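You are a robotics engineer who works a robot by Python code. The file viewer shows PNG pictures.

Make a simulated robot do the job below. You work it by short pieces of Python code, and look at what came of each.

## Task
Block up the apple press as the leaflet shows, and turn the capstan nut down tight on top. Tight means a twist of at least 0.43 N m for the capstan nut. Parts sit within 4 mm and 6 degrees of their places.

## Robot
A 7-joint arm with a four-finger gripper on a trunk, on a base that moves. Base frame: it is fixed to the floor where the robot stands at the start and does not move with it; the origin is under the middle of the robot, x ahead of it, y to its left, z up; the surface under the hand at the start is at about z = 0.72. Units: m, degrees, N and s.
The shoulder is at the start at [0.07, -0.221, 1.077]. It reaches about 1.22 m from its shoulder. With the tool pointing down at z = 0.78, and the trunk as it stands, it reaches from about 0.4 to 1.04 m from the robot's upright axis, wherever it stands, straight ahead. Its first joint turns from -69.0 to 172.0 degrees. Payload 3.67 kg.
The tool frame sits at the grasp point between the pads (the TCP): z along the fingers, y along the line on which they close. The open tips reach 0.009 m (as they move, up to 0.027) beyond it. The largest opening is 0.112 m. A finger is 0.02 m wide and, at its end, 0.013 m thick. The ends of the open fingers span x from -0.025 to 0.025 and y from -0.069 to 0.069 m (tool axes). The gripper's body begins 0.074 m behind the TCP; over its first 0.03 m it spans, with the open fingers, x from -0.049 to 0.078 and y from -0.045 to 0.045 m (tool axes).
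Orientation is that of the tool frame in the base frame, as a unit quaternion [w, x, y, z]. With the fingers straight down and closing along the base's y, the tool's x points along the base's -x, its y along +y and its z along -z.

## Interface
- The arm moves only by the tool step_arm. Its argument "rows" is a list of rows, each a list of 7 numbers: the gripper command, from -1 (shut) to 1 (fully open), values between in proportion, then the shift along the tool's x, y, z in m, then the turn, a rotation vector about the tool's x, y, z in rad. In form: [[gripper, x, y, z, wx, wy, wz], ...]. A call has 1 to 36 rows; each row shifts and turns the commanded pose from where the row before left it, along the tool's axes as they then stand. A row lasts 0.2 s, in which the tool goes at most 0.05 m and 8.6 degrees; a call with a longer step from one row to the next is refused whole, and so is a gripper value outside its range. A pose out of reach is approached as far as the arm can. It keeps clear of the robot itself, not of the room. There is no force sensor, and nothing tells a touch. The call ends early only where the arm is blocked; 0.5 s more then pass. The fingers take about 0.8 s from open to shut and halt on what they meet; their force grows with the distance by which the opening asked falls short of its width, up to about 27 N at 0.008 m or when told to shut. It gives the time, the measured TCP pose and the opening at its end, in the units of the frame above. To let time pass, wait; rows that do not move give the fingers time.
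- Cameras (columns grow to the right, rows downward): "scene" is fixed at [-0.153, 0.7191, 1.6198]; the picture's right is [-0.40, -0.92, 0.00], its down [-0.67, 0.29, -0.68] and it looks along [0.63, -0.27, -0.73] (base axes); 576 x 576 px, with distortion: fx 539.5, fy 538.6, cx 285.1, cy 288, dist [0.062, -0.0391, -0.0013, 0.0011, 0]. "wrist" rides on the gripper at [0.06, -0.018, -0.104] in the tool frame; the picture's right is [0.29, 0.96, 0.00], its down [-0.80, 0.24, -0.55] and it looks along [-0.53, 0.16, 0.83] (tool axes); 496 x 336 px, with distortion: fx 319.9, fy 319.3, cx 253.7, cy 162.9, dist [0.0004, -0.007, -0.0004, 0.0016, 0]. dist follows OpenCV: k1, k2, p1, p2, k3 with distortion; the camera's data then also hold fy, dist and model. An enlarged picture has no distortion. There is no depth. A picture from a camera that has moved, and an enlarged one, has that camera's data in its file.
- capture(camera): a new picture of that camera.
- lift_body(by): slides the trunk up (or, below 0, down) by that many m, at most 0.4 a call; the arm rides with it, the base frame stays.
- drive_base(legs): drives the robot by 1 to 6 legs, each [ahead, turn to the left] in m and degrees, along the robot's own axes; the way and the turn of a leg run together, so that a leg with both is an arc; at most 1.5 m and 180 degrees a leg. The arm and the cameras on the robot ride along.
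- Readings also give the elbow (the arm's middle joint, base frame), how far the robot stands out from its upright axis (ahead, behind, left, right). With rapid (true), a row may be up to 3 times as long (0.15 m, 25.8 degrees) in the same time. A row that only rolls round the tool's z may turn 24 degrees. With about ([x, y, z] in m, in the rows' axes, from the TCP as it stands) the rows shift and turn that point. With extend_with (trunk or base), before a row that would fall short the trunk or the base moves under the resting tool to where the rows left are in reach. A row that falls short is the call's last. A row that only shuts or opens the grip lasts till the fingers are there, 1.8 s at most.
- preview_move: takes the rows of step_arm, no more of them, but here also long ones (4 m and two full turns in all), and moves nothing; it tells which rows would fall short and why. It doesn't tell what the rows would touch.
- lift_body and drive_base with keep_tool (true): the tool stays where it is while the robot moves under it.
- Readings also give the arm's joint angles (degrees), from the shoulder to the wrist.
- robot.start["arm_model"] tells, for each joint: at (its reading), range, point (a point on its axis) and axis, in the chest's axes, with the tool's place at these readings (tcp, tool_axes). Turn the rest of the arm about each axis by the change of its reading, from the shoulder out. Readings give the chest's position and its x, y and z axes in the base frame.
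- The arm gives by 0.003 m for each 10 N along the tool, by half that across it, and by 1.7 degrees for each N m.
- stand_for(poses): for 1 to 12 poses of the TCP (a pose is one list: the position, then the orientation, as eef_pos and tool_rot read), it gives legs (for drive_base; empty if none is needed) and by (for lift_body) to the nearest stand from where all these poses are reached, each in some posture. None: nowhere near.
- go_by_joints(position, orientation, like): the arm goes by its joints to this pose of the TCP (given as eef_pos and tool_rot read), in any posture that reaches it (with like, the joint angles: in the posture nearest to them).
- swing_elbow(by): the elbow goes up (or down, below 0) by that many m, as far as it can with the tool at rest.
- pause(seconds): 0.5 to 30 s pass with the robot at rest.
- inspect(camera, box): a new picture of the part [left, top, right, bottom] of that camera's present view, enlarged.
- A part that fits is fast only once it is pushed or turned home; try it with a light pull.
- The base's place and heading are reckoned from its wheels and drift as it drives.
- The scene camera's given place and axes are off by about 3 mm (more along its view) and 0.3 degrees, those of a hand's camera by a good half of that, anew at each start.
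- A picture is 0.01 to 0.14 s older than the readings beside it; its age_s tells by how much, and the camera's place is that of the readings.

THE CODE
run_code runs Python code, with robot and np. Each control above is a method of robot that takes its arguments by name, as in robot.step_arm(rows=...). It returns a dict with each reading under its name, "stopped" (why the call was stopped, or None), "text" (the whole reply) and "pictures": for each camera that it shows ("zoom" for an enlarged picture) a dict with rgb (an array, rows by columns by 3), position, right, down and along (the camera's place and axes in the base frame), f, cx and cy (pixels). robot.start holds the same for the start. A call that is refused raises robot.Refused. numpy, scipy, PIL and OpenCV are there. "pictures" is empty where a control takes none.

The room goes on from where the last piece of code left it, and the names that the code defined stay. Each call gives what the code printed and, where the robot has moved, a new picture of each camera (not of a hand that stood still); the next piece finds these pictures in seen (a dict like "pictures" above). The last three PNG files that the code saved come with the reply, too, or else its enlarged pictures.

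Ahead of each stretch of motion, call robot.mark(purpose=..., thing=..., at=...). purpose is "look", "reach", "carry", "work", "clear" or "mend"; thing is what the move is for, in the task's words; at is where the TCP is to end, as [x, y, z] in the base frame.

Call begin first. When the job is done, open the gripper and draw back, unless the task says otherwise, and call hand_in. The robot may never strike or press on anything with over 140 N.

Request:
begin()

```text
The code runs in /workdir/runs/start0.
time_s: 0.0
eef_pos: [0.515, 0.1501, 1.1408]
tool_rot: [0.0, 0.0, 1.0, -0.001]
finger_gap: 0.1122
joint angles: [167.4, -4.8, 42.2, 108.1, -5.7, -59.5, 45.1]
elbow: [0.2113, -0.1547, 1.5748]
trunk travel left (down, up): [-0.525, 0.315]
robot x, y, heading: [0.0007, 0.0002, 0.1]
stands out: [0.584, 0.28, 0.3, 0.3]
chest position: [-0.0001, 0.0009, 1.0779]
chest axes: [[1.0, 0.0, -0.0001], [0.0, 1.0, 0.0001], [0.0001, -0.0001, 1.0]]
at 0 s; pictures: scene, wrist
```

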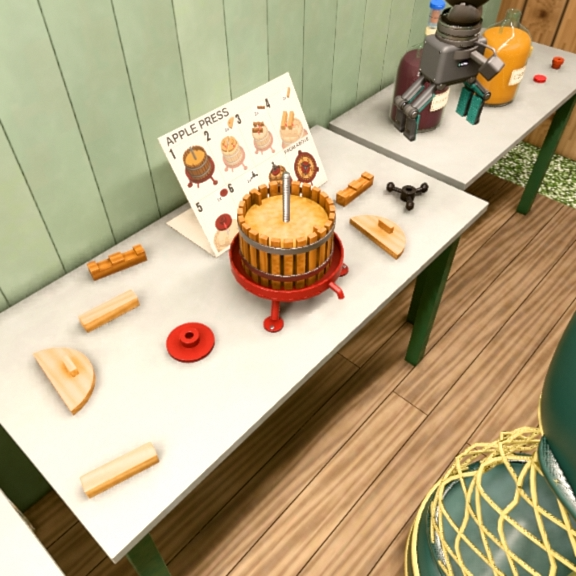

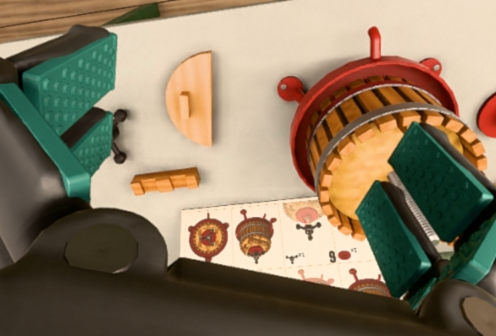

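```python
from PIL import Image
import cv2, json
print(robot.start.keys())
for k,v in robot.start.items():
    if k not in('pictures',): print(k, v)
for k,v in robot.start['pictures'].items():
    print(k,{a:b for a,b in v.items() if a!='rgb'})
r=robot.inspect(camera='scene',box=[150,65,340,255])
print(r['text'])
z=r['pictures']['zoom']
print({a:b for a,b in z.items() if a!='rgb'}, z['rgb'].shape)
```

```text
dict_keys(['stopped', 'text', 'time_s', 'eef_pos', 'tool_rot', 'finger_gap', 'joint angles', 'elbow', 'trunk travel left (down, up)', 'robot x, y, heading', 'stands out', 'chest position', 'chest axes', 'pictures', 'arm_model'])
stopped None
text time_s: 0.0
eef_pos: [0.515, 0.1501, 1.1408]
tool_rot: [0.0, 0.0, 1.0, -0.001]
finger_gap: 0.1122
joint angles: [167.4, -4.8, 42.2, 108.1, -5.7, -59.5, 45.1]
elbow: [0.2113, -0.1547, 1.5748]
trunk travel left (down, up): [-0.525, 0.315]
robot x, y, heading: [0.0007, 0.0002, 0.1]
stands out: [0.584, 0.28, 0.3, 0.3]
chest position: [-0.0001, 0.0009, 1.0779]
chest axes: [[1.0, 0.0, -0.0001], [0.0, 1.0, 0.0001], [0.0001, -0.0001, 1.0]]
time_s 0.0
eef_pos [0.515, 0.1501, 1.1408]
tool_rot [0.0, 0.0, 1.0, -0.001]
finger_gap 0.1122
joint angles [167.4, -4.8, 42.2, 108.1, -5.7, -59.5, 45.1]
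elbow [0.2113, -0.1547, 1.5748]
trunk travel left (down, up) [-0.525, 0.315]
robot x, y, heading [0.0007, 0.0002, 0.1]
stands out [0.584, 0.28, 0.3, 0.3]
chest position [-0.0001, 0.0009, 1.0779]
chest axes [[1.0, 0.0, -0.0001], [0.0, 1.0, 0.0001], [0.0001, -0.0001, 1.0]]
arm_model {'at': [167.42, -4.78, 42.24, 108.06, -5.74, -59.54, 45.11], 'range': [[-66.0, 170.0], [-23.0, 147.0], [-147.0, 147.0], [2.0, 144.0], [-164.0, 164.0], [-115.0, 115.0], [-172.0, 172.0]], 'point': [[0.0699, -0.1361, 0.0001], [0.0699, -0.2214, 0.0001], [0.1037, -0.2083, 0.1518], [0.2086, -0.1535, 0.498], [0.3177, -0.0492, 0.4515], [0.5162, 0.1503, 0.2861], [0.5162, 0.1503, 0.2311]], 'axis': [[0.0, -1.0, 0.0001], [0.976, 0.0, -0.2177], [0.2169, 0.0834, 0.9726], [-0.6695, 0.7378, 0.086], [0.6082, 0.611, -0.5068], [0.7088, -0.7054, 0.0002], [0.0002, 0.0, -1.0]], 'slides': [False, False, False, False, False, False, False], 'tcp': [0.5162, 0.1503, 0.0646], 'tool_axes': [[-1.0, -0.0005, -0.0002], [-0.0005, 1.0, 0.0], [0.0002, 0.0, -1.0]]}
scene {'position': array([-0.153 ,  0.7191,  1.6198]), 'right': array([-0.3954, -0.9185,  0.    ]), 'down': array([-0.6698,  0.2883, -0.6843]), 'along': array([ 0.6285, -0.2706, -0.7292]), 'f': 539.5, 'cx': 285.1, 'cy': 288.0, 'fy': 538.6, 'dist': array([ 0.062 , -0.0391, -0.0013,  0.0011,  0.    ]), 'model': 'radial', 'age_s': 0.021}
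wrist {'position': array([0.4559, 0.1323, 1.2461]), 'right': array([-2.893e-01,  9.573e-01, -7.000e-04]), 'down': array([0.7968, 0.2412, 0.5541]), 'along': array([ 0.5306,  0.1598, -0.8325]), 'f': 319.9, 'cx': 253.7, 'cy': 162.9, 'fy': 319.3, 'dist': array([ 0.0004, -0.007 , -0.0004,  0.0016,  0.    ]), 'model': 'radial', 'age_s': 0.034}
3.04 times; it has an f, cx and cy of its own
{'position': array([-0.153 ,  0.7191,  1.6198]), 'right': array([-0.3954, -0.9185,  0.    ]), 'down': array([-0.6698,  0.2883, -0.6843]), 'along': array([ 0.6285, -0.2706, -0.7292]), 'f': 1640.1, 'cx': 409.3, 'cy': 673.8, 'age_s': 0.021} (576, 576, 3)
at 0 s; pictures: 002_zoom.png
```

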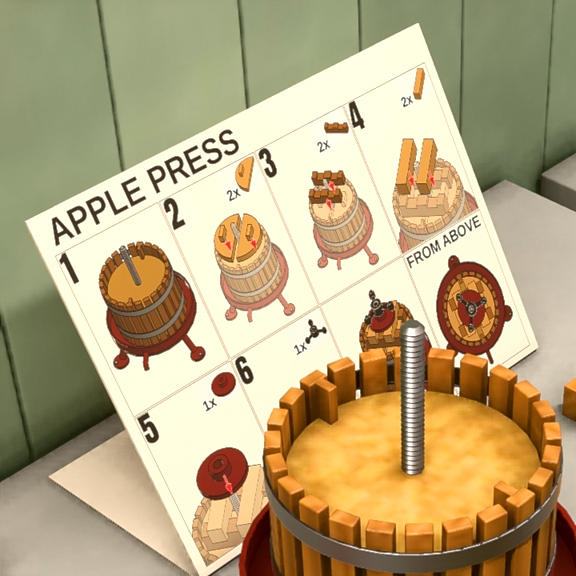

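```python
import os
def zoom(cam,box,name=None):
    r=robot.inspect(camera=cam,box=box)
    z=r['pictures']['zoom']
    if name: Image.fromarray(z['rgb']).save(name)
    return z
zA=zoom('scene',[205,105,275,175])
zB=zoom('scene',[245,80,315,150])
zC=zoom('scene',[262,130,332,200])
```

```text
at 0 s; pictures: 003_zoom.png, 004_zoom.png, 005_zoom.png
```

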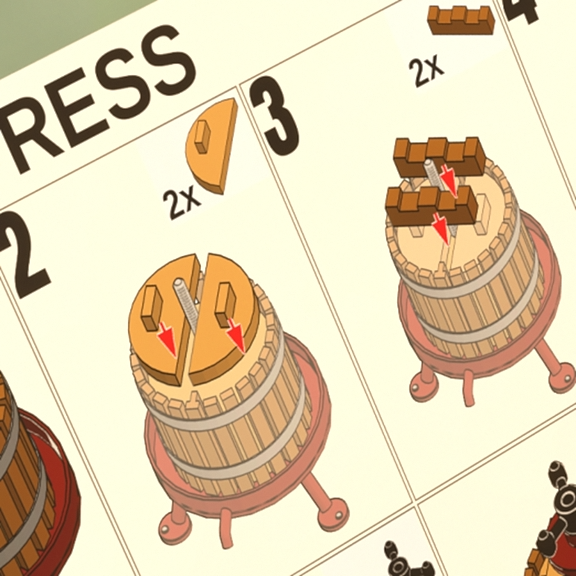

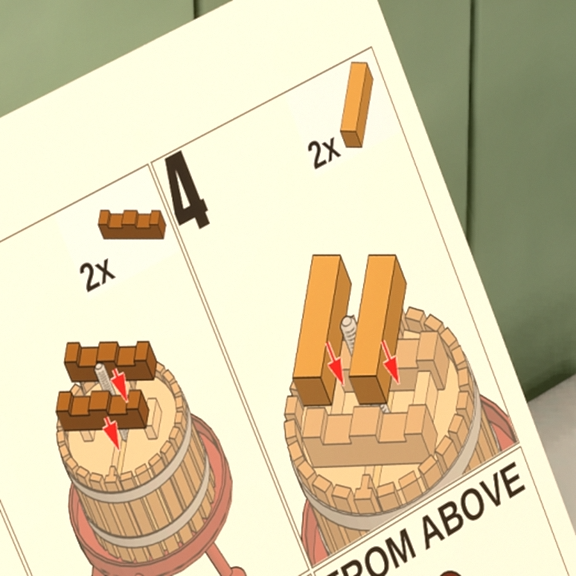

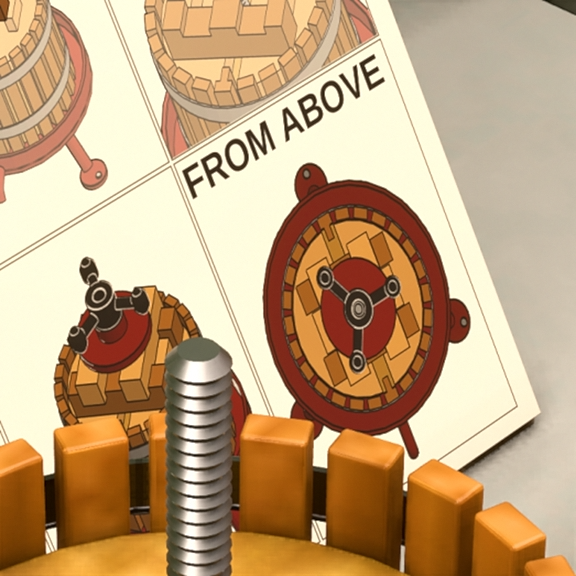

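```python
zD=zoom('scene',[190,170,270,250])
zE=zoom('scene',[225,160,350,285])
zF=zoom('wrist',[170,190,390,336])
```

```text
at 0 s; pictures: 006_zoom.png, 007_zoom.png, 008_zoom.png
```

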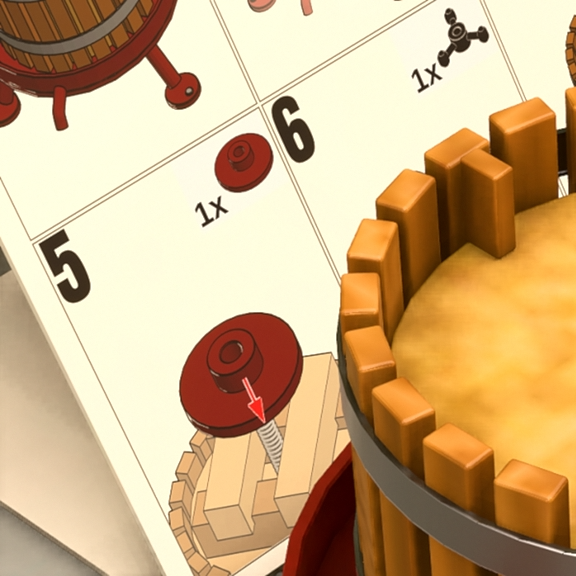

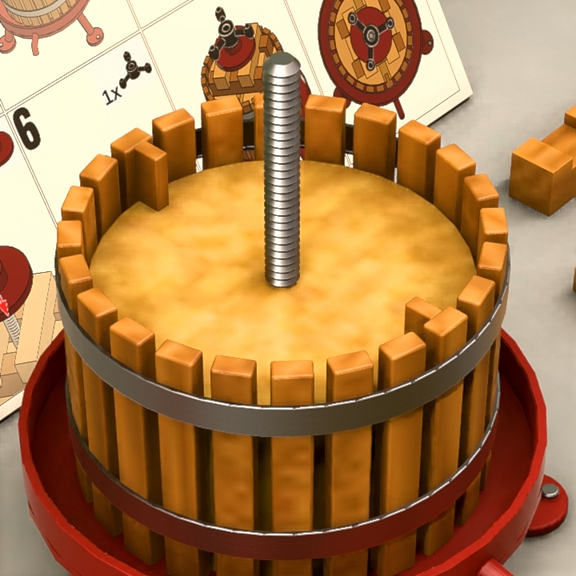

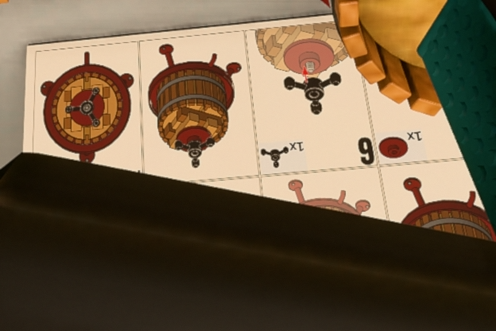

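```python
zG=zoom('scene',[330,160,440,270])
zH=zoom('scene',[65,230,175,340])
zI=zoom('scene',[20,330,120,430])
```

```text
at 0 s; pictures: 009_zoom.png, 010_zoom.png, 011_zoom.png
```

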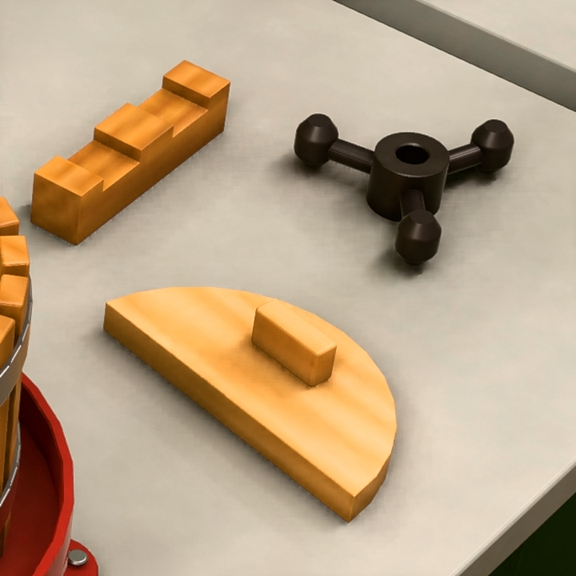

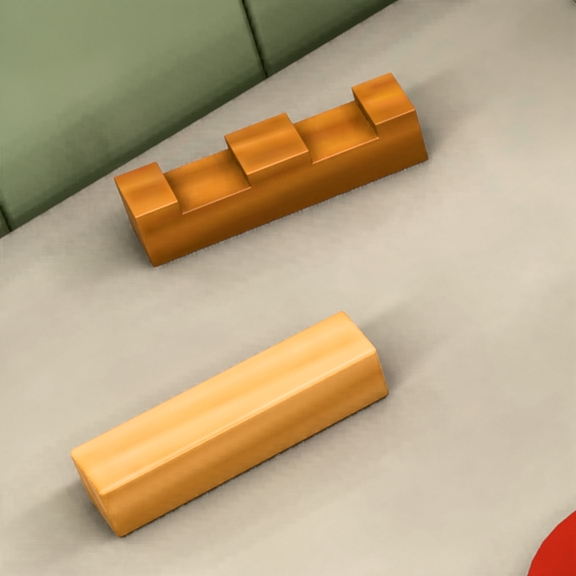

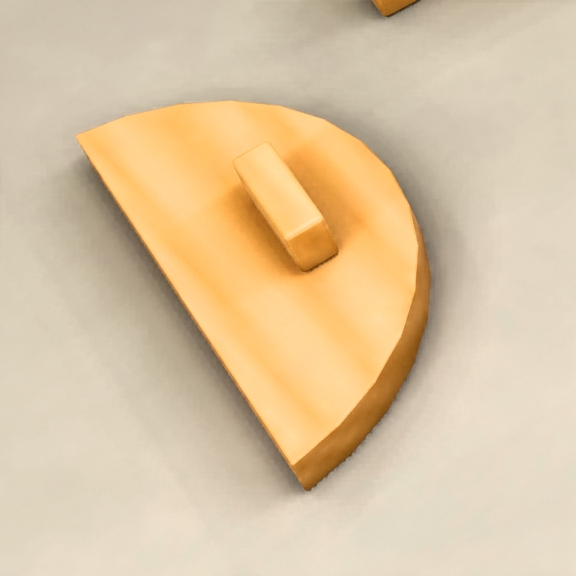

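```python
zJ=zoom('scene',[145,295,241,391])
zK=zoom('scene',[72,420,168,516])
zL=zoom('wrist',[100,40,260,200])
```

```text
at 0 s; pictures: 012_zoom.png, 013_zoom.png, 014_zoom.png
```

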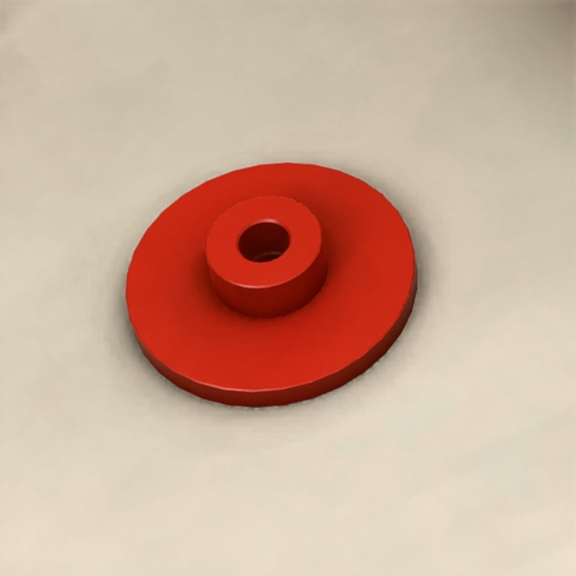

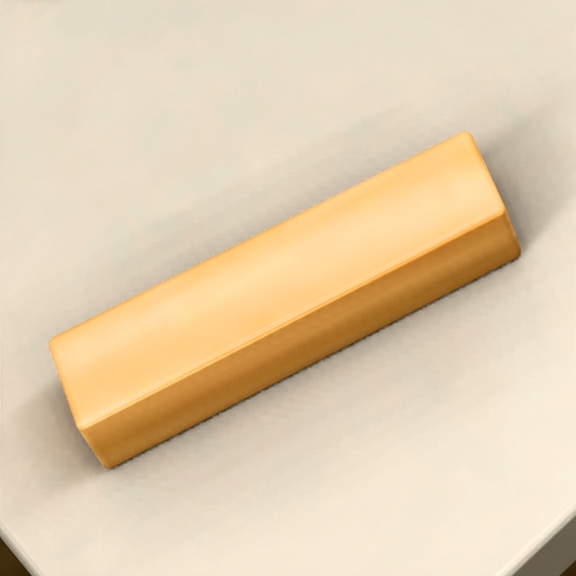

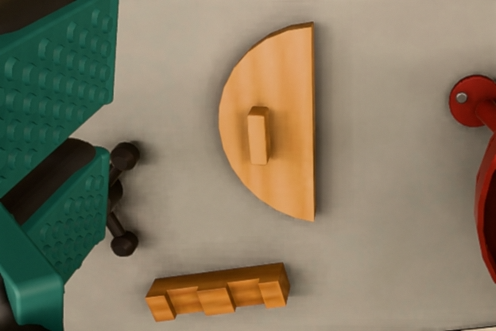

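```python
np.set_printoptions(precision=4,suppress=True,linewidth=150)
def ray(p,u,v):
    f=p['f']; fy=p.get('fy',f)
    if 'dist' in p and p['dist'] is not None:
        K=np.array([[f,0,p['cx']],[0,fy,p['cy']],[0,0,1.]])
        q=cv2.undistortPoints(np.array([[[u,v]]],float),K,np.array(p['dist'],float))[0,0]
    else: q=((u-p['cx'])/f,(v-p['cy'])/fy)
    d=np.array(p['along'])+q[0]*np.array(p['right'])+q[1]*np.array(p['down'])
    return np.array(p['position']),d/np.linalg.norm(d)
def bp(p,u,v,z):
    o,d=ray(p,u,v); return o+d*(z-o[2])/d[2]
def proj(p,X):
    X=np.atleast_2d(np.array(X,float))-np.array(p['position'])
    c=np.stack([X@np.array(p['right']),X@np.array(p['down']),X@np.array(p['along'])],1)
    f=p['f']; fy=p.get('fy',f)
    if 'dist' in p and p['dist'] is not None:
        K=np.array([[f,0,p['cx']],[0,fy,p['cy']],[0,0,1.]])
        return cv2.projectPoints(c,np.zeros(3),np.zeros(3),K,np.array(p['dist'],float))[0][:,0]
    return np.stack([c[:,0]/c[:,2]*f+p['cx'],c[:,1]/c[:,2]*fy+p['cy']],1)
def tri(*obs):
    A=np.zeros((3,3));b=np.zeros(3);R=[]
    for p,u,v in obs:
        o,d=ray(p,u,v);M=np.eye(3)-np.outer(d,d);A+=M;b+=M@o;R.append((o,M))
    X=np.linalg.solve(A,b)
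    return X,[round(float(np.linalg.norm(M@(X-o))),4) for o,M in R]
def height(p,bot,top,z):
    B=bp(p,*bot,z); o,d=ray(p,*top)
    t=((B-o)[:2]@d[:2])/(d[:2]@d[:2]); T=o+t*d
    return B,T
# right half board corners
print(tri((zG,106,303),(zL,313,221)))
print(tri((zG,355,496),(zL,311,27)))
print(tri((zG,350,521),(zL,313,22)))
# notched
print(tri((zG,77,243),(zL,283,263)))
print(tri((zG,81,196),(zL,279,282)), tri((zG,34,173),(zL,285,305)))
print(tri((zG,230,82),(zL,146,297)), tri((zG,185,60),(zL,155,321)))
S0=robot.start['pictures']['scene'];W0=robot.start['pictures']['wrist']
```

```text
(array([0.7671, 0.1442, 0.7385]), [0.001, 0.001])
(array([0.6014, 0.1053, 0.7385]), [0.0012, 0.0012])
(array([0.6018, 0.105 , 0.7224]), [0.0013, 0.0013])
(array([0.8284, 0.1272, 0.726 ]), [0.0014, 0.0014])
(array([0.8282, 0.1279, 0.7561]), [0.0017, 0.0017]) (array([0.8563, 0.1389, 0.7533]), [0.0009, 0.0009])
(array([0.881 , 0.0129, 0.7573]), [0.0011, 0.0011]) (array([0.9096, 0.0233, 0.7555]), [0.001, 0.001])
at 0 s; pictures: none, as the robot has not moved
```

```python
T=0.721
def show(name,p,pts,z):
    X=np.array([bp(p,u,v,z) for u,v in pts]); print(name); print(X)
    print('  sides',[ (round(np.linalg.norm(X[i]-X[i-1]),4), round(np.degrees(np.arctan2(*(X[i]-X[i-1])[[1,0]])),1)) for i in range(len(X))],'mean',X.mean(0)); return X
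print('board R',height(zG,(349,521),(354,496),T),height(zG,(104,330),(106,303),T))
print('board L',height(zI,(308,490),(294,466),T))
print('notch R',height(zG,(77,244),(81,196),T),height(zG,(224,130),(230,82),T))
print('notch L',height(zH,(155,266),(135,218),T),height(zH,(428,159),(415,108),T))
print('bar 1',height(zH,(120,537),(101,496),T),height(zH,(389,394),(377,349),T))
print('bar 2',height(zK,(108,469),(79,429),T),height(zK,(522,256),(505,209),T))
print('knob R',height(zG,(314,387),(318,356),T+.018),height(zG,(251,342),(256,308),T+.018))
print('knob L',height(zI,(305,271),(287,240),T+.018),height(zI,(339,252),(325,219),T+.018))
```

```text
board R (array([0.602 , 0.1038, 0.721 ]), array([0.6021, 0.1038, 0.7367])) (array([0.7662, 0.1432, 0.721 ]), array([0.7665, 0.1437, 0.7379]))
board L (array([0.4787, 0.8745, 0.721 ]), array([0.4787, 0.8747, 0.7362]))
notch R (array([0.8313, 0.1241, 0.721 ]), array([0.8315, 0.1245, 0.7511])) (array([0.8863, 0.0077, 0.721 ]), array([0.8865, 0.0081, 0.7514]))
notch L (array([0.8158, 0.7792, 0.721 ]), array([0.8157, 0.7801, 0.7514])) (array([0.8353, 0.6525, 0.721 ]), array([0.8353, 0.6525, 0.7528]))
bar 1 (array([0.6671, 0.8188, 0.721 ]), array([0.667 , 0.8194, 0.7475])) (array([0.7004, 0.7014, 0.721 ]), array([0.7004, 0.7009, 0.7491]))
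bar 2 (array([0.3093, 0.8728, 0.721 ]), array([0.3091, 0.8734, 0.7489])) (array([0.325 , 0.7519, 0.721 ]), array([0.325 , 0.7518, 0.7505]))
knob R (array([0.6719, 0.0835, 0.739 ]), array([0.6724, 0.0841, 0.7579])) (array([0.7121, 0.0943, 0.739 ]), array([0.7122, 0.0945, 0.7599]))
knob L (array([0.5509, 0.8598, 0.739 ]), array([0.5508, 0.8605, 0.7577])) (array([0.5542, 0.8482, 0.739 ]), array([0.5543, 0.8476, 0.7578]))
at 0 s; pictures: none, as the robot has not moved
```

```python
show('boardR top',zG,[(106,303),(354,496),(390,457),(397,415),(388,378),(262,295),(183,287)],T+.016)
show('knobR top',zG,[(256,308),(318,356),(337,345),(274,299)],T+.036)
show('boardL top',zI,[(77,136),(294,466),(375,384),(413,293),(418,248),(391,170),(320,119),(231,100),(138,112)],T+.016)
show('knobL top',zI,[(233,161),(287,240),(325,219),(269,141)],T+.036)
show('notchR top',zG,[(34,173),(81,196),(230,82),(185,60)],T+.0305)
show('notchR lands',zG,[(81,196),(103,180),(140,150),(173,125),(210,97),(230,82)],T+.0305)
show('notchL top',zH,[(114,177),(135,218),(415,108),(392,72)],T+.0305)
show('notchL lands',zH,[(135,218),(177,202),(247,175),(308,150),(376,124),(415,108)],T+.0305)
print(height(zH,(183,213),(177,202),T+.024))
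show('bar1 top',zH,[(70,452),(101,496),(377,349),(345,311)],T+.028)
show('bar2 top',zK,[(49,342),(79,429),(505,209),(469,130)],T+.028)
```

```text
boardR top
[[0.7674 0.1431 0.737 ]
 [0.6018 0.104  0.737 ]
 [0.6178 0.0751 0.737 ]
 [0.6413 0.0567 0.737 ]
 [0.6655 0.0465 0.737 ]
 [0.7427 0.0702 0.737 ]
 [0.7634 0.1027 0.737 ]]
  sides [(np.float64(0.0406), np.float64(84.2)), (np.float64(0.1702), np.float64(-166.7)), (np.float64(0.0331), np.float64(-61.1)), (np.float64(0.0299), np.float64(-38.1)), (np.float64(0.0262), np.float64(-22.7)), (np.float64(0.0807), np.float64(17.1)), (np.float64(0.0384), np.float64(57.5))] mean [0.6857 0.0855 0.737 ]
knobR top
[[0.7151 0.0924 0.757 ]
 [0.6733 0.0834 0.757 ]
 [0.6766 0.0712 0.757 ]
 [0.7176 0.0812 0.757 ]]
  sides [(np.float64(0.0115), np.float64(102.2)), (np.float64(0.0428), np.float64(-167.9)), (np.float64(0.0127), np.float64(-74.9)), (np.float64(0.0422), np.float64(13.7))] mean [0.6957 0.0821 0.757 ]
boardL top
[[0.6411 0.9246 0.737 ]
 [0.4781 0.8745 0.737 ]
 [0.4986 0.8458 0.737 ]
 [0.5293 0.8283 0.737 ]
 [0.5469 0.8237 0.737 ]
 [0.5832 0.8267 0.737 ]
 [0.6151 0.8458 0.737 ]
 [0.6359 0.8733 0.737 ]
 [0.6434 0.9039 0.737 ]]
  sides [(np.float64(0.0209), np.float64(96.5)), (np.float64(0.1705), np.float64(-162.9)), (np.float64(0.0354), np.float64(-54.4)), (np.float64(0.0353), np.float64(-29.6)), (np.float64(0.0182), np.float64(-14.8)), (np.float64(0.0364), np.float64(4.7)), (np.float64(0.0372), np.float64(30.9)), (np.float64(0.0345), np.float64(52.8)), (np.float64(0.0315), np.float64(76.3))] mean [0.5746 0.8607 0.737 ]
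knobL top
[[0.5914 0.8726 0.757 ]
 [0.5514 0.8606 0.757 ]
 [0.5549 0.8477 0.757 ]
 [0.5951 0.8603 0.757 ]]
  sides [(np.float64(0.0129), np.float64(106.8)), (np.float64(0.0418), np.float64(-163.2)), (np.float64(0.0133), np.float64(-74.4)), (np.float64(0.0421), np.float64(17.3))] mean [0.5732 0.8603 0.757 ]
notchR top
[[0.8572 0.1377 0.7515]
 [0.8311 0.1247 0.7515]
 [0.8864 0.0082 0.7515]
 [0.913  0.0201 0.7515]]
  sides [(np.float64(0.1302), np.float64(115.4)), (np.float64(0.0291), np.float64(-153.6)), (np.float64(0.129), np.float64(-64.6)), (np.float64(0.0292), np.float64(24.1))] mean [0.8719 0.0727 0.7515]
notchR lands
[[0.8311 0.1247 0.7515]
 [0.8383 0.1085 0.7515]
 [0.853  0.0795 0.7515]
 [0.8651 0.0538 0.7515]
 [0.8789 0.0243 0.7515]
 [0.8864 0.0082 0.7515]]
  sides [(np.float64(0.129), np.float64(115.4)), (np.float64(0.0178), np.float64(-65.9)), (np.float64(0.0325), np.float64(-63.1)), (np.float64(0.0284), np.float64(-64.9)), (np.float64(0.0325), np.float64(-64.9)), (np.float64(0.0178), np.float64(-65.1))] mean [0.8588 0.0665 0.7515]
notchL top
[[0.8451 0.7843 0.7515]
 [0.8156 0.7801 0.7515]
 [0.8368 0.6524 0.7515]
 [0.8647 0.6564 0.7515]]
  sides [(np.float64(0.1293), np.float64(98.7)), (np.float64(0.0298), np.float64(-172.0)), (np.float64(0.1295), np.float64(-80.6)), (np.float64(0.0283), np.float64(8.2))] mean [0.8406 0.7183 0.7515]
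notchL lands
[[0.8156 0.7801 0.7515]
 [0.8184 0.7616 0.7515]
 [0.8233 0.7303 0.7515]
 [0.8285 0.7023 0.7515]
 [0.8333 0.6709 0.7515]
 [0.8368 0.6524 0.7515]]
  sides [(np.float64(0.1295), np.float64(99.4)), (np.float64(0.0187), np.float64(-81.5)), (np.float64(0.0317), np.float64(-81.2)), (np.float64(0.0285), np.float64(-79.3)), (np.float64(0.0318), np.float64(-81.4)), (np.float64(0.0188), np.float64(-79.3))] mean [0.826  0.7163 0.7515]
(array([0.8177, 0.7608, 0.745 ]), array([0.8177, 0.7616, 0.7521]))
bar1 top
[[0.6938 0.8269 0.749 ]
 [0.6656 0.8192 0.749 ]
 [0.7005 0.7009 0.749 ]
 [0.7273 0.7084 0.749 ]]
  sides [(np.float64(0.1232), np.float64(105.8)), (np.float64(0.0292), np.float64(-164.6)), (np.float64(0.1234), np.float64(-73.6)), (np.float64(0.0278), np.float64(15.7))] mean [0.6968 0.7639 0.749 ]
bar2 top
[[0.3372 0.8769 0.749 ]
 [0.3091 0.8734 0.749 ]
 [0.3258 0.7518 0.749 ]
 [0.3538 0.7554 0.749 ]]
  sides [(np.float64(0.1227), np.float64(97.8)), (np.float64(0.0283), np.float64(-172.7)), (np.float64(0.1227), np.float64(-82.2)), (np.float64(0.0282), np.float64(7.2))] mean [0.3315 0.8144 0.749 ]
at 0 s; pictures: none, as the robot has not moved
```

```python
zM=zoom('scene',[238,165,336,263])
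zN=zoom('wrist',[290,60,496,266])
zO=zoom('wrist',[370,150,470,260])
```

```text
at 0 s; pictures: 015_zoom.png, 016_zoom.png, 017_zoom.png
```

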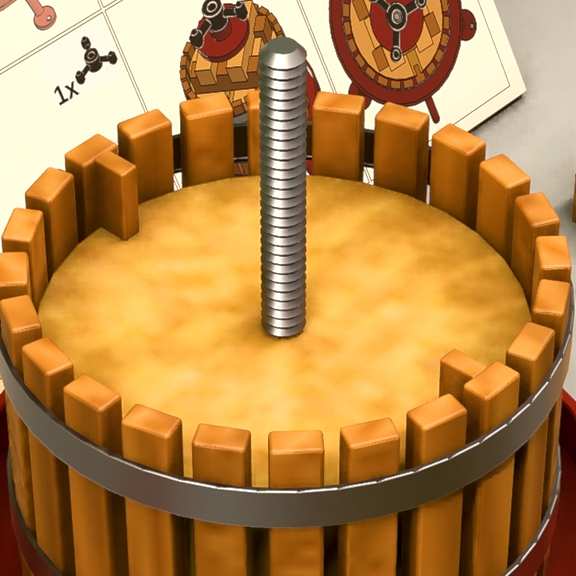

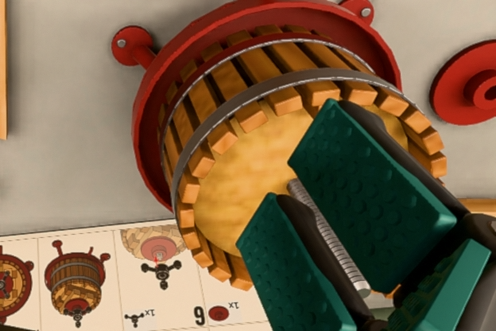

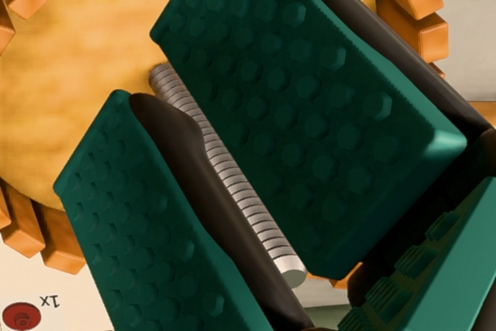

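```python
print(tri((zM,283,46),(zO,293,278)))
print(tri((zM,284,323),(zO,167,76)))
print(tri((zE,551,491),(zN,122,43)))
# stave tops in zM (centres)
st=[(205,104),(146,123),(90,151),(49,184),(23,222),(9,267),(19,312),(47,356),(92,395),(152,422),(222,438),(296,444),(370,434),(437,412),(492,381),(530,341),(551,297),(552,251),(536,210),(505,172),(459,140),(401,117),(339,103)]
from scipy.optimize import least_squares
def circfit(P):
    A=np.c_[2*P[:,0],2*P[:,1],np.ones(len(P))];s=np.linalg.lstsq(A,(P[:,:2]**2).sum(1),rcond=None)[0]
    c=s[:2];r=np.sqrt(s[2]+c@c);return c,r,np.std(np.linalg.norm(P[:,:2]-c,axis=1))
for z in [0.88,0.89,0.90,0.91,0.92,0.93]:
    P=np.array([bp(zM,u,v,z) for u,v in st]);print(z,circfit(P))
```

```text
(array([0.6373, 0.377 , 1.0223]), [0.0007, 0.0007])
(array([0.6374, 0.3766, 0.9067]), [0.0008, 0.0008])
(array([0.6224, 0.2345, 0.7308]), [0.0013, 0.0013])
0.88 (array([0.699 , 0.3501]), np.float64(0.10065005871574936), np.float64(0.000477030120626043))
0.89 (array([0.6875, 0.3551]), np.float64(0.09928955508347609), np.float64(0.00047058202491604594))
0.9 (array([0.6759, 0.3601]), np.float64(0.09792905145119729), np.float64(0.00046413392920601236))
0.91 (array([0.6644, 0.365 ]), np.float64(0.09656854781892424), np.float64(0.00045768583349603027))
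0.92 (array([0.6529, 0.37  ]), np.float64(0.09520804418664551), np.float64(0.0004512377377860257))
0.93 (array([0.6414, 0.375 ]), np.float64(0.09384754055437093), np.float64(0.00044478964207601796))
at 0 s; pictures: none, as the robot has not moved
```

```python
ZR=0.9335
P=np.array([bp(zM,u,v,ZR) for u,v in st]);c,r,s=circfit(P);print(c,r,s)
ang=np.degrees(np.arctan2(P[:,1]-c[1],P[:,0]-c[0]));print(np.round(ang,1), np.mean(((ang-ang[2]+7.5)%15)-7.5)+ang[2])
zP=zoom('scene',[240,180,272,212]);zQ=zoom('scene',[302,214,334,246])
zR=zoom('scene',[380,170,436,226])
```

```text
[0.6374 0.3768] 0.0933713642830746 0.00044253280857752024
[  -6.1    8.6   24.4   39.    53.3   68.7   83.8   99.3  114.8  129.6  144.5  159.3  174.3 -170.5 -155.6 -140.5 -125.3 -109.9  -95.6  -80.9  -65.9
  -50.8  -36.1] 24.24616043043222
at 0 s; pictures: 018_zoom.png, 019_zoom.png, 020_zoom.png
```

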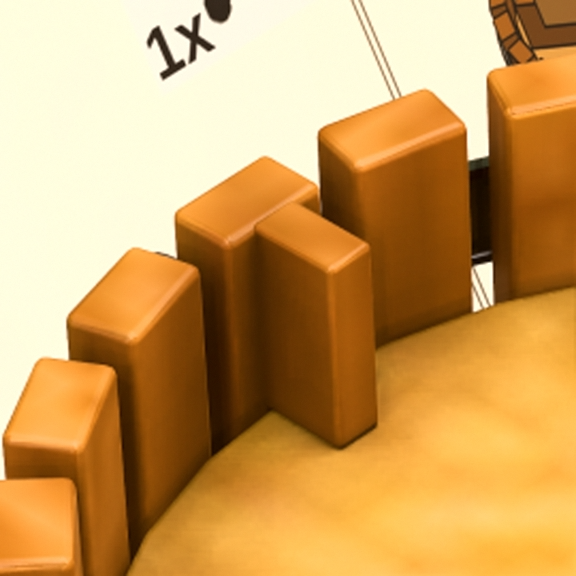

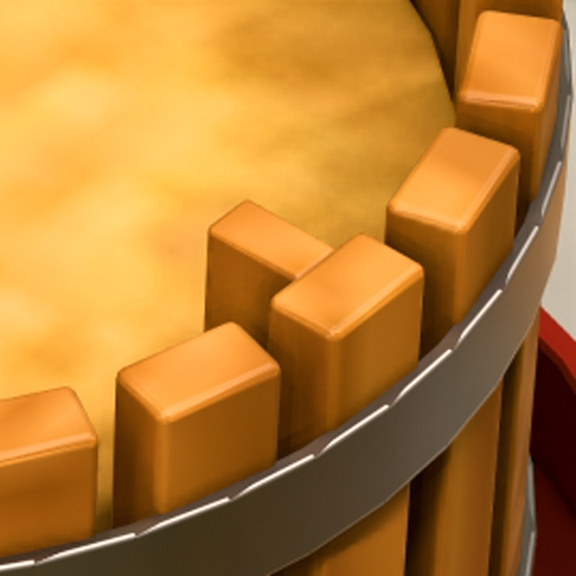

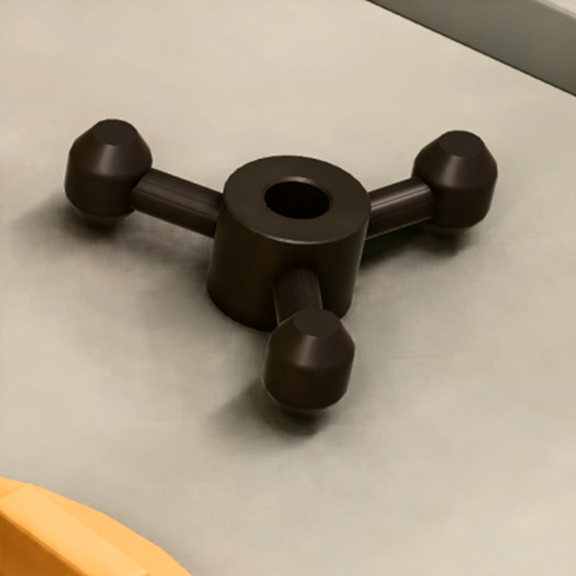

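```python
C=np.array([0.6374,0.3768]);A0=24.25
def loc(X,a=None):
    a=np.radians(A0 if a is None else a);X=np.atleast_2d(X);d=X[:,:2]-C
    return np.c_[d@[np.cos(a),np.sin(a)],d@[-np.sin(a),np.cos(a)],X[:,2]]
print(loc(np.array([bp(zP,u,v,ZR) for u,v in [(256,228),(292,203),(370,245),(331,273),(176,214),(227,247),(318,186),(265,156)]])))
print(loc(np.array([bp(zQ,u,v,ZR) for u,v in [(208,230),(246,200),(333,250),(294,280)]])))
o,d=ray(zP,341,448);B=bp(zP,331,273,ZR);t=((B-o)[:2]@d[:2])/(d[:2]@d[:2]);print('pomace',o+t*d)
# spindle diameter & pitch
print('spindle d', 46/zM['f']*np.linalg.norm(np.array([.637,.377,1.0])-zM['position']))
def circ(p,pts,z): return circfit(np.array([bp(p,u,v,z) for u,v in pts]))
# nut
for z in [.745,.75,.755]:
    print(z,'nut top',circ(zR,[(222,195),(370,203),(292,156),(298,243),(245,168),(350,174),(243,226),(348,231)],z))
print('nut bottom',circ(zR,[(208,290),(222,313),(245,326),(268,331),(345,314),(354,298)],T))
print('nut hole',circ(zR,[(264,197),(332,200),(297,177),(298,219)],.752))
for z in [.75,.752,.755,.758]:
    P=np.array([bp(zR,u,v,z) for u,v in [(113,133),(463,143),(317,323)]]);cc=circfit(P);print(z,cc,np.degrees(np.arctan2(P[:,1]-cc[0][1],P[:,0]-cc[0][0])))
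print('knob d',86/zR['f']*np.linalg.norm(np.array([.75,-.03,.745])-zR['position']),'arm d',44/zR['f']*np.linalg.norm(np.array([.75,-.03,.745])-zR['position']))
# plate
print('plate bot',circ(zJ,[(150,367),(200,397),(260,407),(330,393),(385,356),(414,305)],T))
for z in [.727,.729,.731,.733]:print(z,'plate top',circ(zJ,[(126,295),(140,340),(190,380),(250,391),(320,378),(380,338),(415,270),(400,215),(350,175),(285,163),(215,177),(150,228)],z))
for z in [.745,.748,.751]:print(z,'boss top',circ(zJ,[(206,250),(220,276),(255,287),(300,275),(322,238),(305,205),(270,195),(225,210)],z),circ(zJ,[(237,243),(291,238),(265,219),(263,262)],z))
```

```text
[[ 0.0879  0.0029  0.9335]
 [ 0.0882 -0.0041  0.9335]
 [ 0.0743 -0.0045  0.9335]
 [ 0.0739  0.0032  0.9335]
 [ 0.0977  0.0079  0.9335]
 [ 0.0878  0.0084  0.9335]
 [ 0.0883 -0.0091  0.9335]
 [ 0.098  -0.009   0.9335]]
[[-0.074   0.0031  0.9335]
 [-0.0737 -0.0044  0.9335]
 [-0.0876 -0.0044  0.9335]
 [-0.0877  0.0031  0.9335]]
pomace [0.7034 0.4098 0.9048]
spindle d 0.015386433656667817
0.745 nut top (array([ 0.8024, -0.051 ]), np.float64(0.01869432650749602), np.float64(0.0006290298809821086))
0.75 nut top (array([ 0.7969, -0.0466]), np.float64(0.018587477361944067), np.float64(0.0006254346027414663))
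0.755 nut top (array([ 0.7915, -0.0422]), np.float64(0.01848062821636108), np.float64(0.0006218393245007751))
nut bottom (array([ 0.7971, -0.0472]), np.float64(0.01909291526349155), np.float64(0.0003186049509638202))
nut hole (array([ 0.7951, -0.0456]), np.float64(0.00887648119028576), np.float64(0.00017755167136261822))
0.75 (array([ 0.7973, -0.0475]), np.float64(0.05237359933540841), np.float64(3.64253378504685e-16)) [ 34.3113 -86.4134 152.8845]
0.752 (array([ 0.7951, -0.0458]), np.float64(0.05225317257216381), np.float64(2.777002788196396e-16)) [ 34.3113 -86.4134 152.8845]
0.755 (array([ 0.7918, -0.0431]), np.float64(0.052072532427291186), np.float64(1.881818133502071e-15)) [ 34.3113 -86.4134 152.8845]
0.758 (array([ 0.7885, -0.0405]), np.float64(0.05189189228242959), np.float64(1.0965062541766667e-15)) [ 34.3113 -86.4134 152.8845]
knob d 0.022616952037267025 arm d 0.011571463833020339
plate bot (array([0.5547, 0.6283]), np.float64(0.050312521065220675), np.float64(0.0003349759821215354))
0.727 plate top (array([0.5565, 0.6281]), np.float64(0.049602609712910556), np.float64(0.0003087645235371413))
0.729 plate top (array([0.5549, 0.6283]), np.float64(0.04949149275566452), np.float64(0.0003080728467370656))
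0.731 plate top (array([0.5533, 0.6285]), np.float64(0.04938037579842471), np.float64(0.00030738116993705473))
0.733 plate top (array([0.5517, 0.6287]), np.float64(0.04926925884117879), np.float64(0.0003066894931369972))
0.745 boss top (array([0.5568, 0.6279]), np.float64(0.01999066769560257), np.float64(0.00020148075837975903)) (array([0.5569, 0.6279]), np.float64(0.009272638827951667), np.float64(9.340703503818237e-05))
0.748 boss top (array([0.5543, 0.6282]), np.float64(0.019922112593770552), np.float64(0.0002007898092769483)) (array([0.5545, 0.6282]), np.float64(0.009240839655011976), np.float64(9.30867091292987e-05))
0.751 boss top (array([0.5519, 0.6285]), np.float64(0.019853557491916408), np.float64(0.00020009886017413402)) (array([0.552 , 0.6285]), np.float64(0.00920904048207358), np.float64(9.276638322033592e-05))
at 0 s; pictures: none, as the robot has not moved
```

```python
zS=zoom('scene',[385,20,515,150])
print('table',[bp(S0,u,v,T) for u,v in [(115,561),(488,205),(320,126),(0,315),(0,420)]])
print('leaflet bottom',bp(S0,215,256,T),bp(S0,328,182,T),bp(S0,166,224,T))
print(tri((zC,541,413),(zF,27,45)))
print('legs',bp(S0,415,364,0),bp(S0,524,214,0), bp(S0,30,505,0))
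zT=zoom('scene',[380,280,576,576])
zU=zoom('scene',[0,380,200,576])
```

```text
table [array([0.1966, 0.8527, 0.721 ]), array([ 0.686 , -0.2248,  0.721 ]), array([1.2228, 0.0071, 0.721 ]), array([0.7908, 0.982 , 0.721 ]), array([0.5225, 0.9983, 0.721 ])]
leaflet bottom [0.7862 0.4992 0.721 ] [0.9475 0.1151 0.721 ] [0.949  0.5768 0.721 ]
(array([0.9448, 0.1181, 0.73  ]), [0.001, 0.001])
legs [ 0.7098 -0.1643  0.    ] [ 1.2374 -1.0905  0.    ] [0.7317 1.1591 0.    ]
at 0 s; pictures: 021_zoom.png, 022_zoom.png, 023_zoom.png
```

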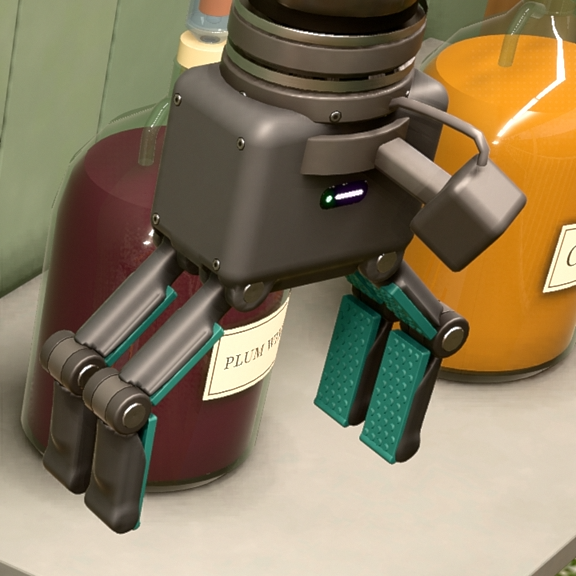

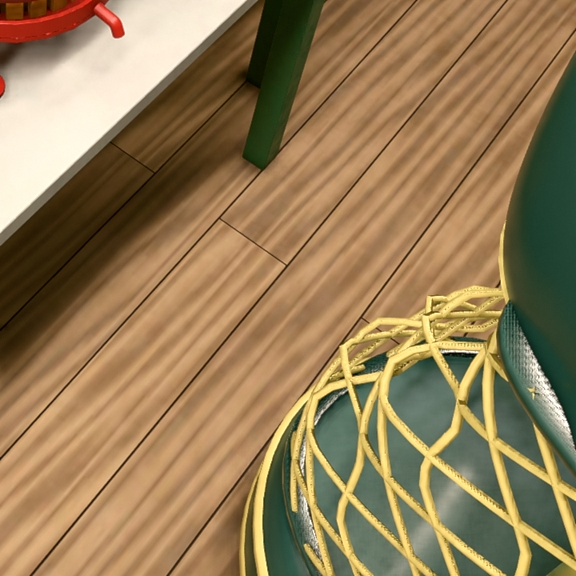

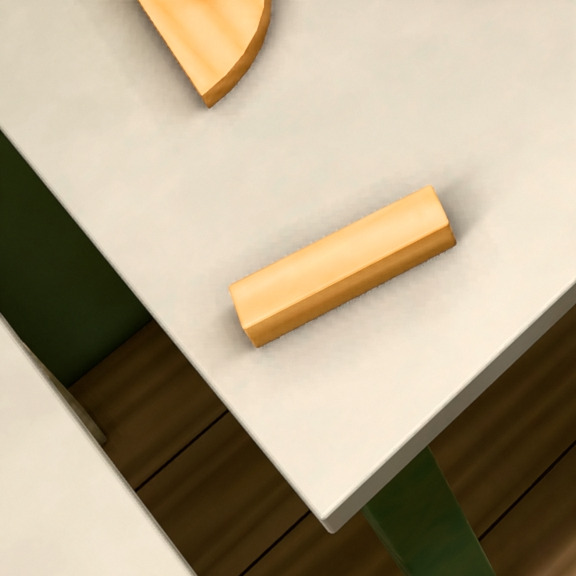

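```python
from scipy.spatial.transform import Rotation as Rot
def q2R(q): return Rot.from_quat([q[1],q[2],q[3],q[0]]).as_matrix()
def R2q(R):
    x,y,z,w=Rot.from_matrix(R).as_quat(); return [w,x,y,z]
def bpp(p,u,v,P0,n):
    o,d=ray(p,u,v);return o+d*((np.array(P0)-o)@n)/(d@n)
R0=q2R(robot.start['tool_rot']);p0=np.array(robot.start['eef_pos'])
for nm,(u,v) in dict(knuckL=(134,416),knuckR=(453,336),pivL=(254,297),pivR=(386,267),tipR_padfront=(393,463),tipR_padtopfront=(415,355),tipL_pad=(139,528),tipLouter=(122,534),tipRouter=(412,459),bodyLbot=(232,283),bodyRbot=(405,243)).items():
    X=bpp(zS,u,v,p0+R0[:,0]*0.025,R0[:,0]);print(nm,R0.T@(X-p0))
print('proj tips',proj(zS,[p0+R0@np.array(a) for a in [(0.025,-0.056,0.009),(0.005,-0.056,0.009),(-0.005,-0.056,0.009),(-0.025,-0.056,0.009),(0.025,0.056,0.009)]]))
# leaflet plane
BR=tri((zC,541,413),(zF,27,45))[0]
zV=zoom('scene',[284,144,328,188])
zW=zoom('wrist',[182,212,238,268])
```

```text
knuckL [ 0.025   0.0698 -0.0392]
knuckR [ 0.025  -0.068  -0.0408]
pivL [ 0.025   0.028  -0.0752]
pivR [ 0.025  -0.0277 -0.0753]
tipR_padfront [ 0.025  -0.0561  0.0085]
tipR_padtopfront [ 0.025  -0.0523 -0.0366]
tipL_pad [0.025  0.058  0.0088]
tipLouter [0.025  0.0652 0.0095]
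tipRouter [ 0.025  -0.065   0.0089]
bodyLbot [ 0.025   0.0388 -0.0825]
bodyRbot [ 0.025  -0.0335 -0.0829]
proj tips [[392.6515 464.1566]
 [361.1893 439.348 ]
 [345.7711 427.1905]
 [315.5401 403.3528]
 [143.5115 527.3335]]
at 0 s; pictures: 024_zoom.png, 025_zoom.png
```

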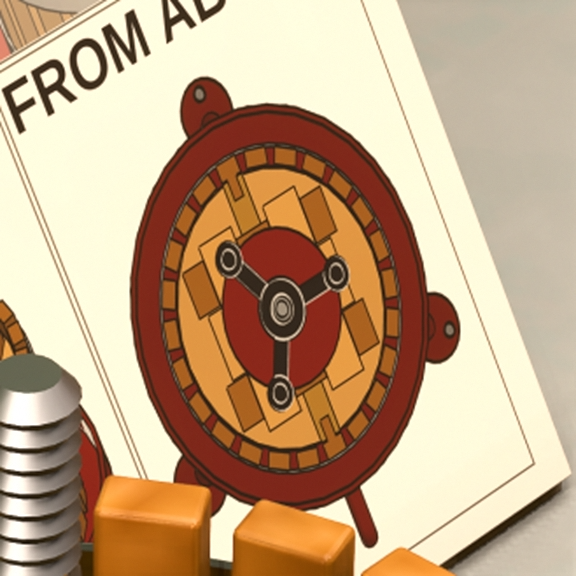

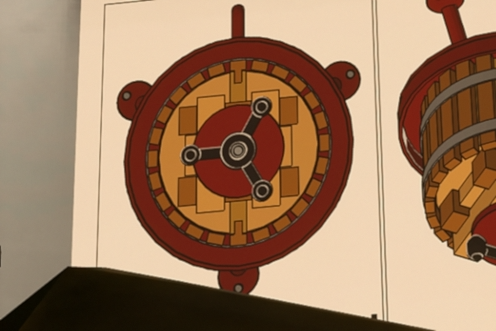

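```python
# leaflet plane from 3 triangulated pts
Pa=tri((zV,282,309),(zW,238,151))[0];Pb=tri((zV,199,95),(zW,239,288))[0];Pc=tri((zV,450,329),(zW,127,96))[0];Pd=tri((zV,534,464),(zW,104,5))[0]
print(Pa,Pb,Pc,Pd)
BL=bp(S0,215,256,T+.009)
e1=np.array([np.sin(np.radians(A0)),-np.cos(np.radians(A0)),0])
e1=(BR-BL);e1[2]=0;e1/=np.linalg.norm(e1)
e2=Pb-Pd;e2-=e1*(e2@e1);e2/=np.linalg.norm(e2);n=np.cross(e1,e2);print(e1,e2,n)
def rect(p,O,e1,e2,half,N=900):
    g=np.linspace(-half,half,N);X,Y=np.meshgrid(g,-g)
    P=O+X.reshape(-1,1)*e1+Y.reshape(-1,1)*e2
    uv=proj(p,P).astype(np.float32).reshape(N,N,2)
    return cv2.remap(p['rgb'],uv[...,0],uv[...,1],cv2.INTER_CUBIC)
Oa=bpp(zV,282,309,Pa,n)
Image.fromarray(rect(zV,Oa,e1,e2,0.036)).save('r1.png')
Ob=bpp(zW,238,151,Pa,n)
Image.fromarray(rect(zW,Ob,e1,e2,0.036)).save('r2.png')
print('leaflet top',bpp(S0,289,72,Pa,n),bpp(S0,158,137,Pa,n))
```

```text
[0.9514 0.1846 0.7855] [0.9723 0.1945 0.826 ] [0.9564 0.1432 0.7663] [0.9455 0.1273 0.7352]
[ 0.4014 -0.9159  0.    ] [0.4516 0.1979 0.87  ] [-0.7968 -0.3492  0.4931]
leaflet top [1.0792 0.1781 0.9874] [0.9118 0.5596 0.9872]
at 0 s; pictures: r1.png, r2.png
```

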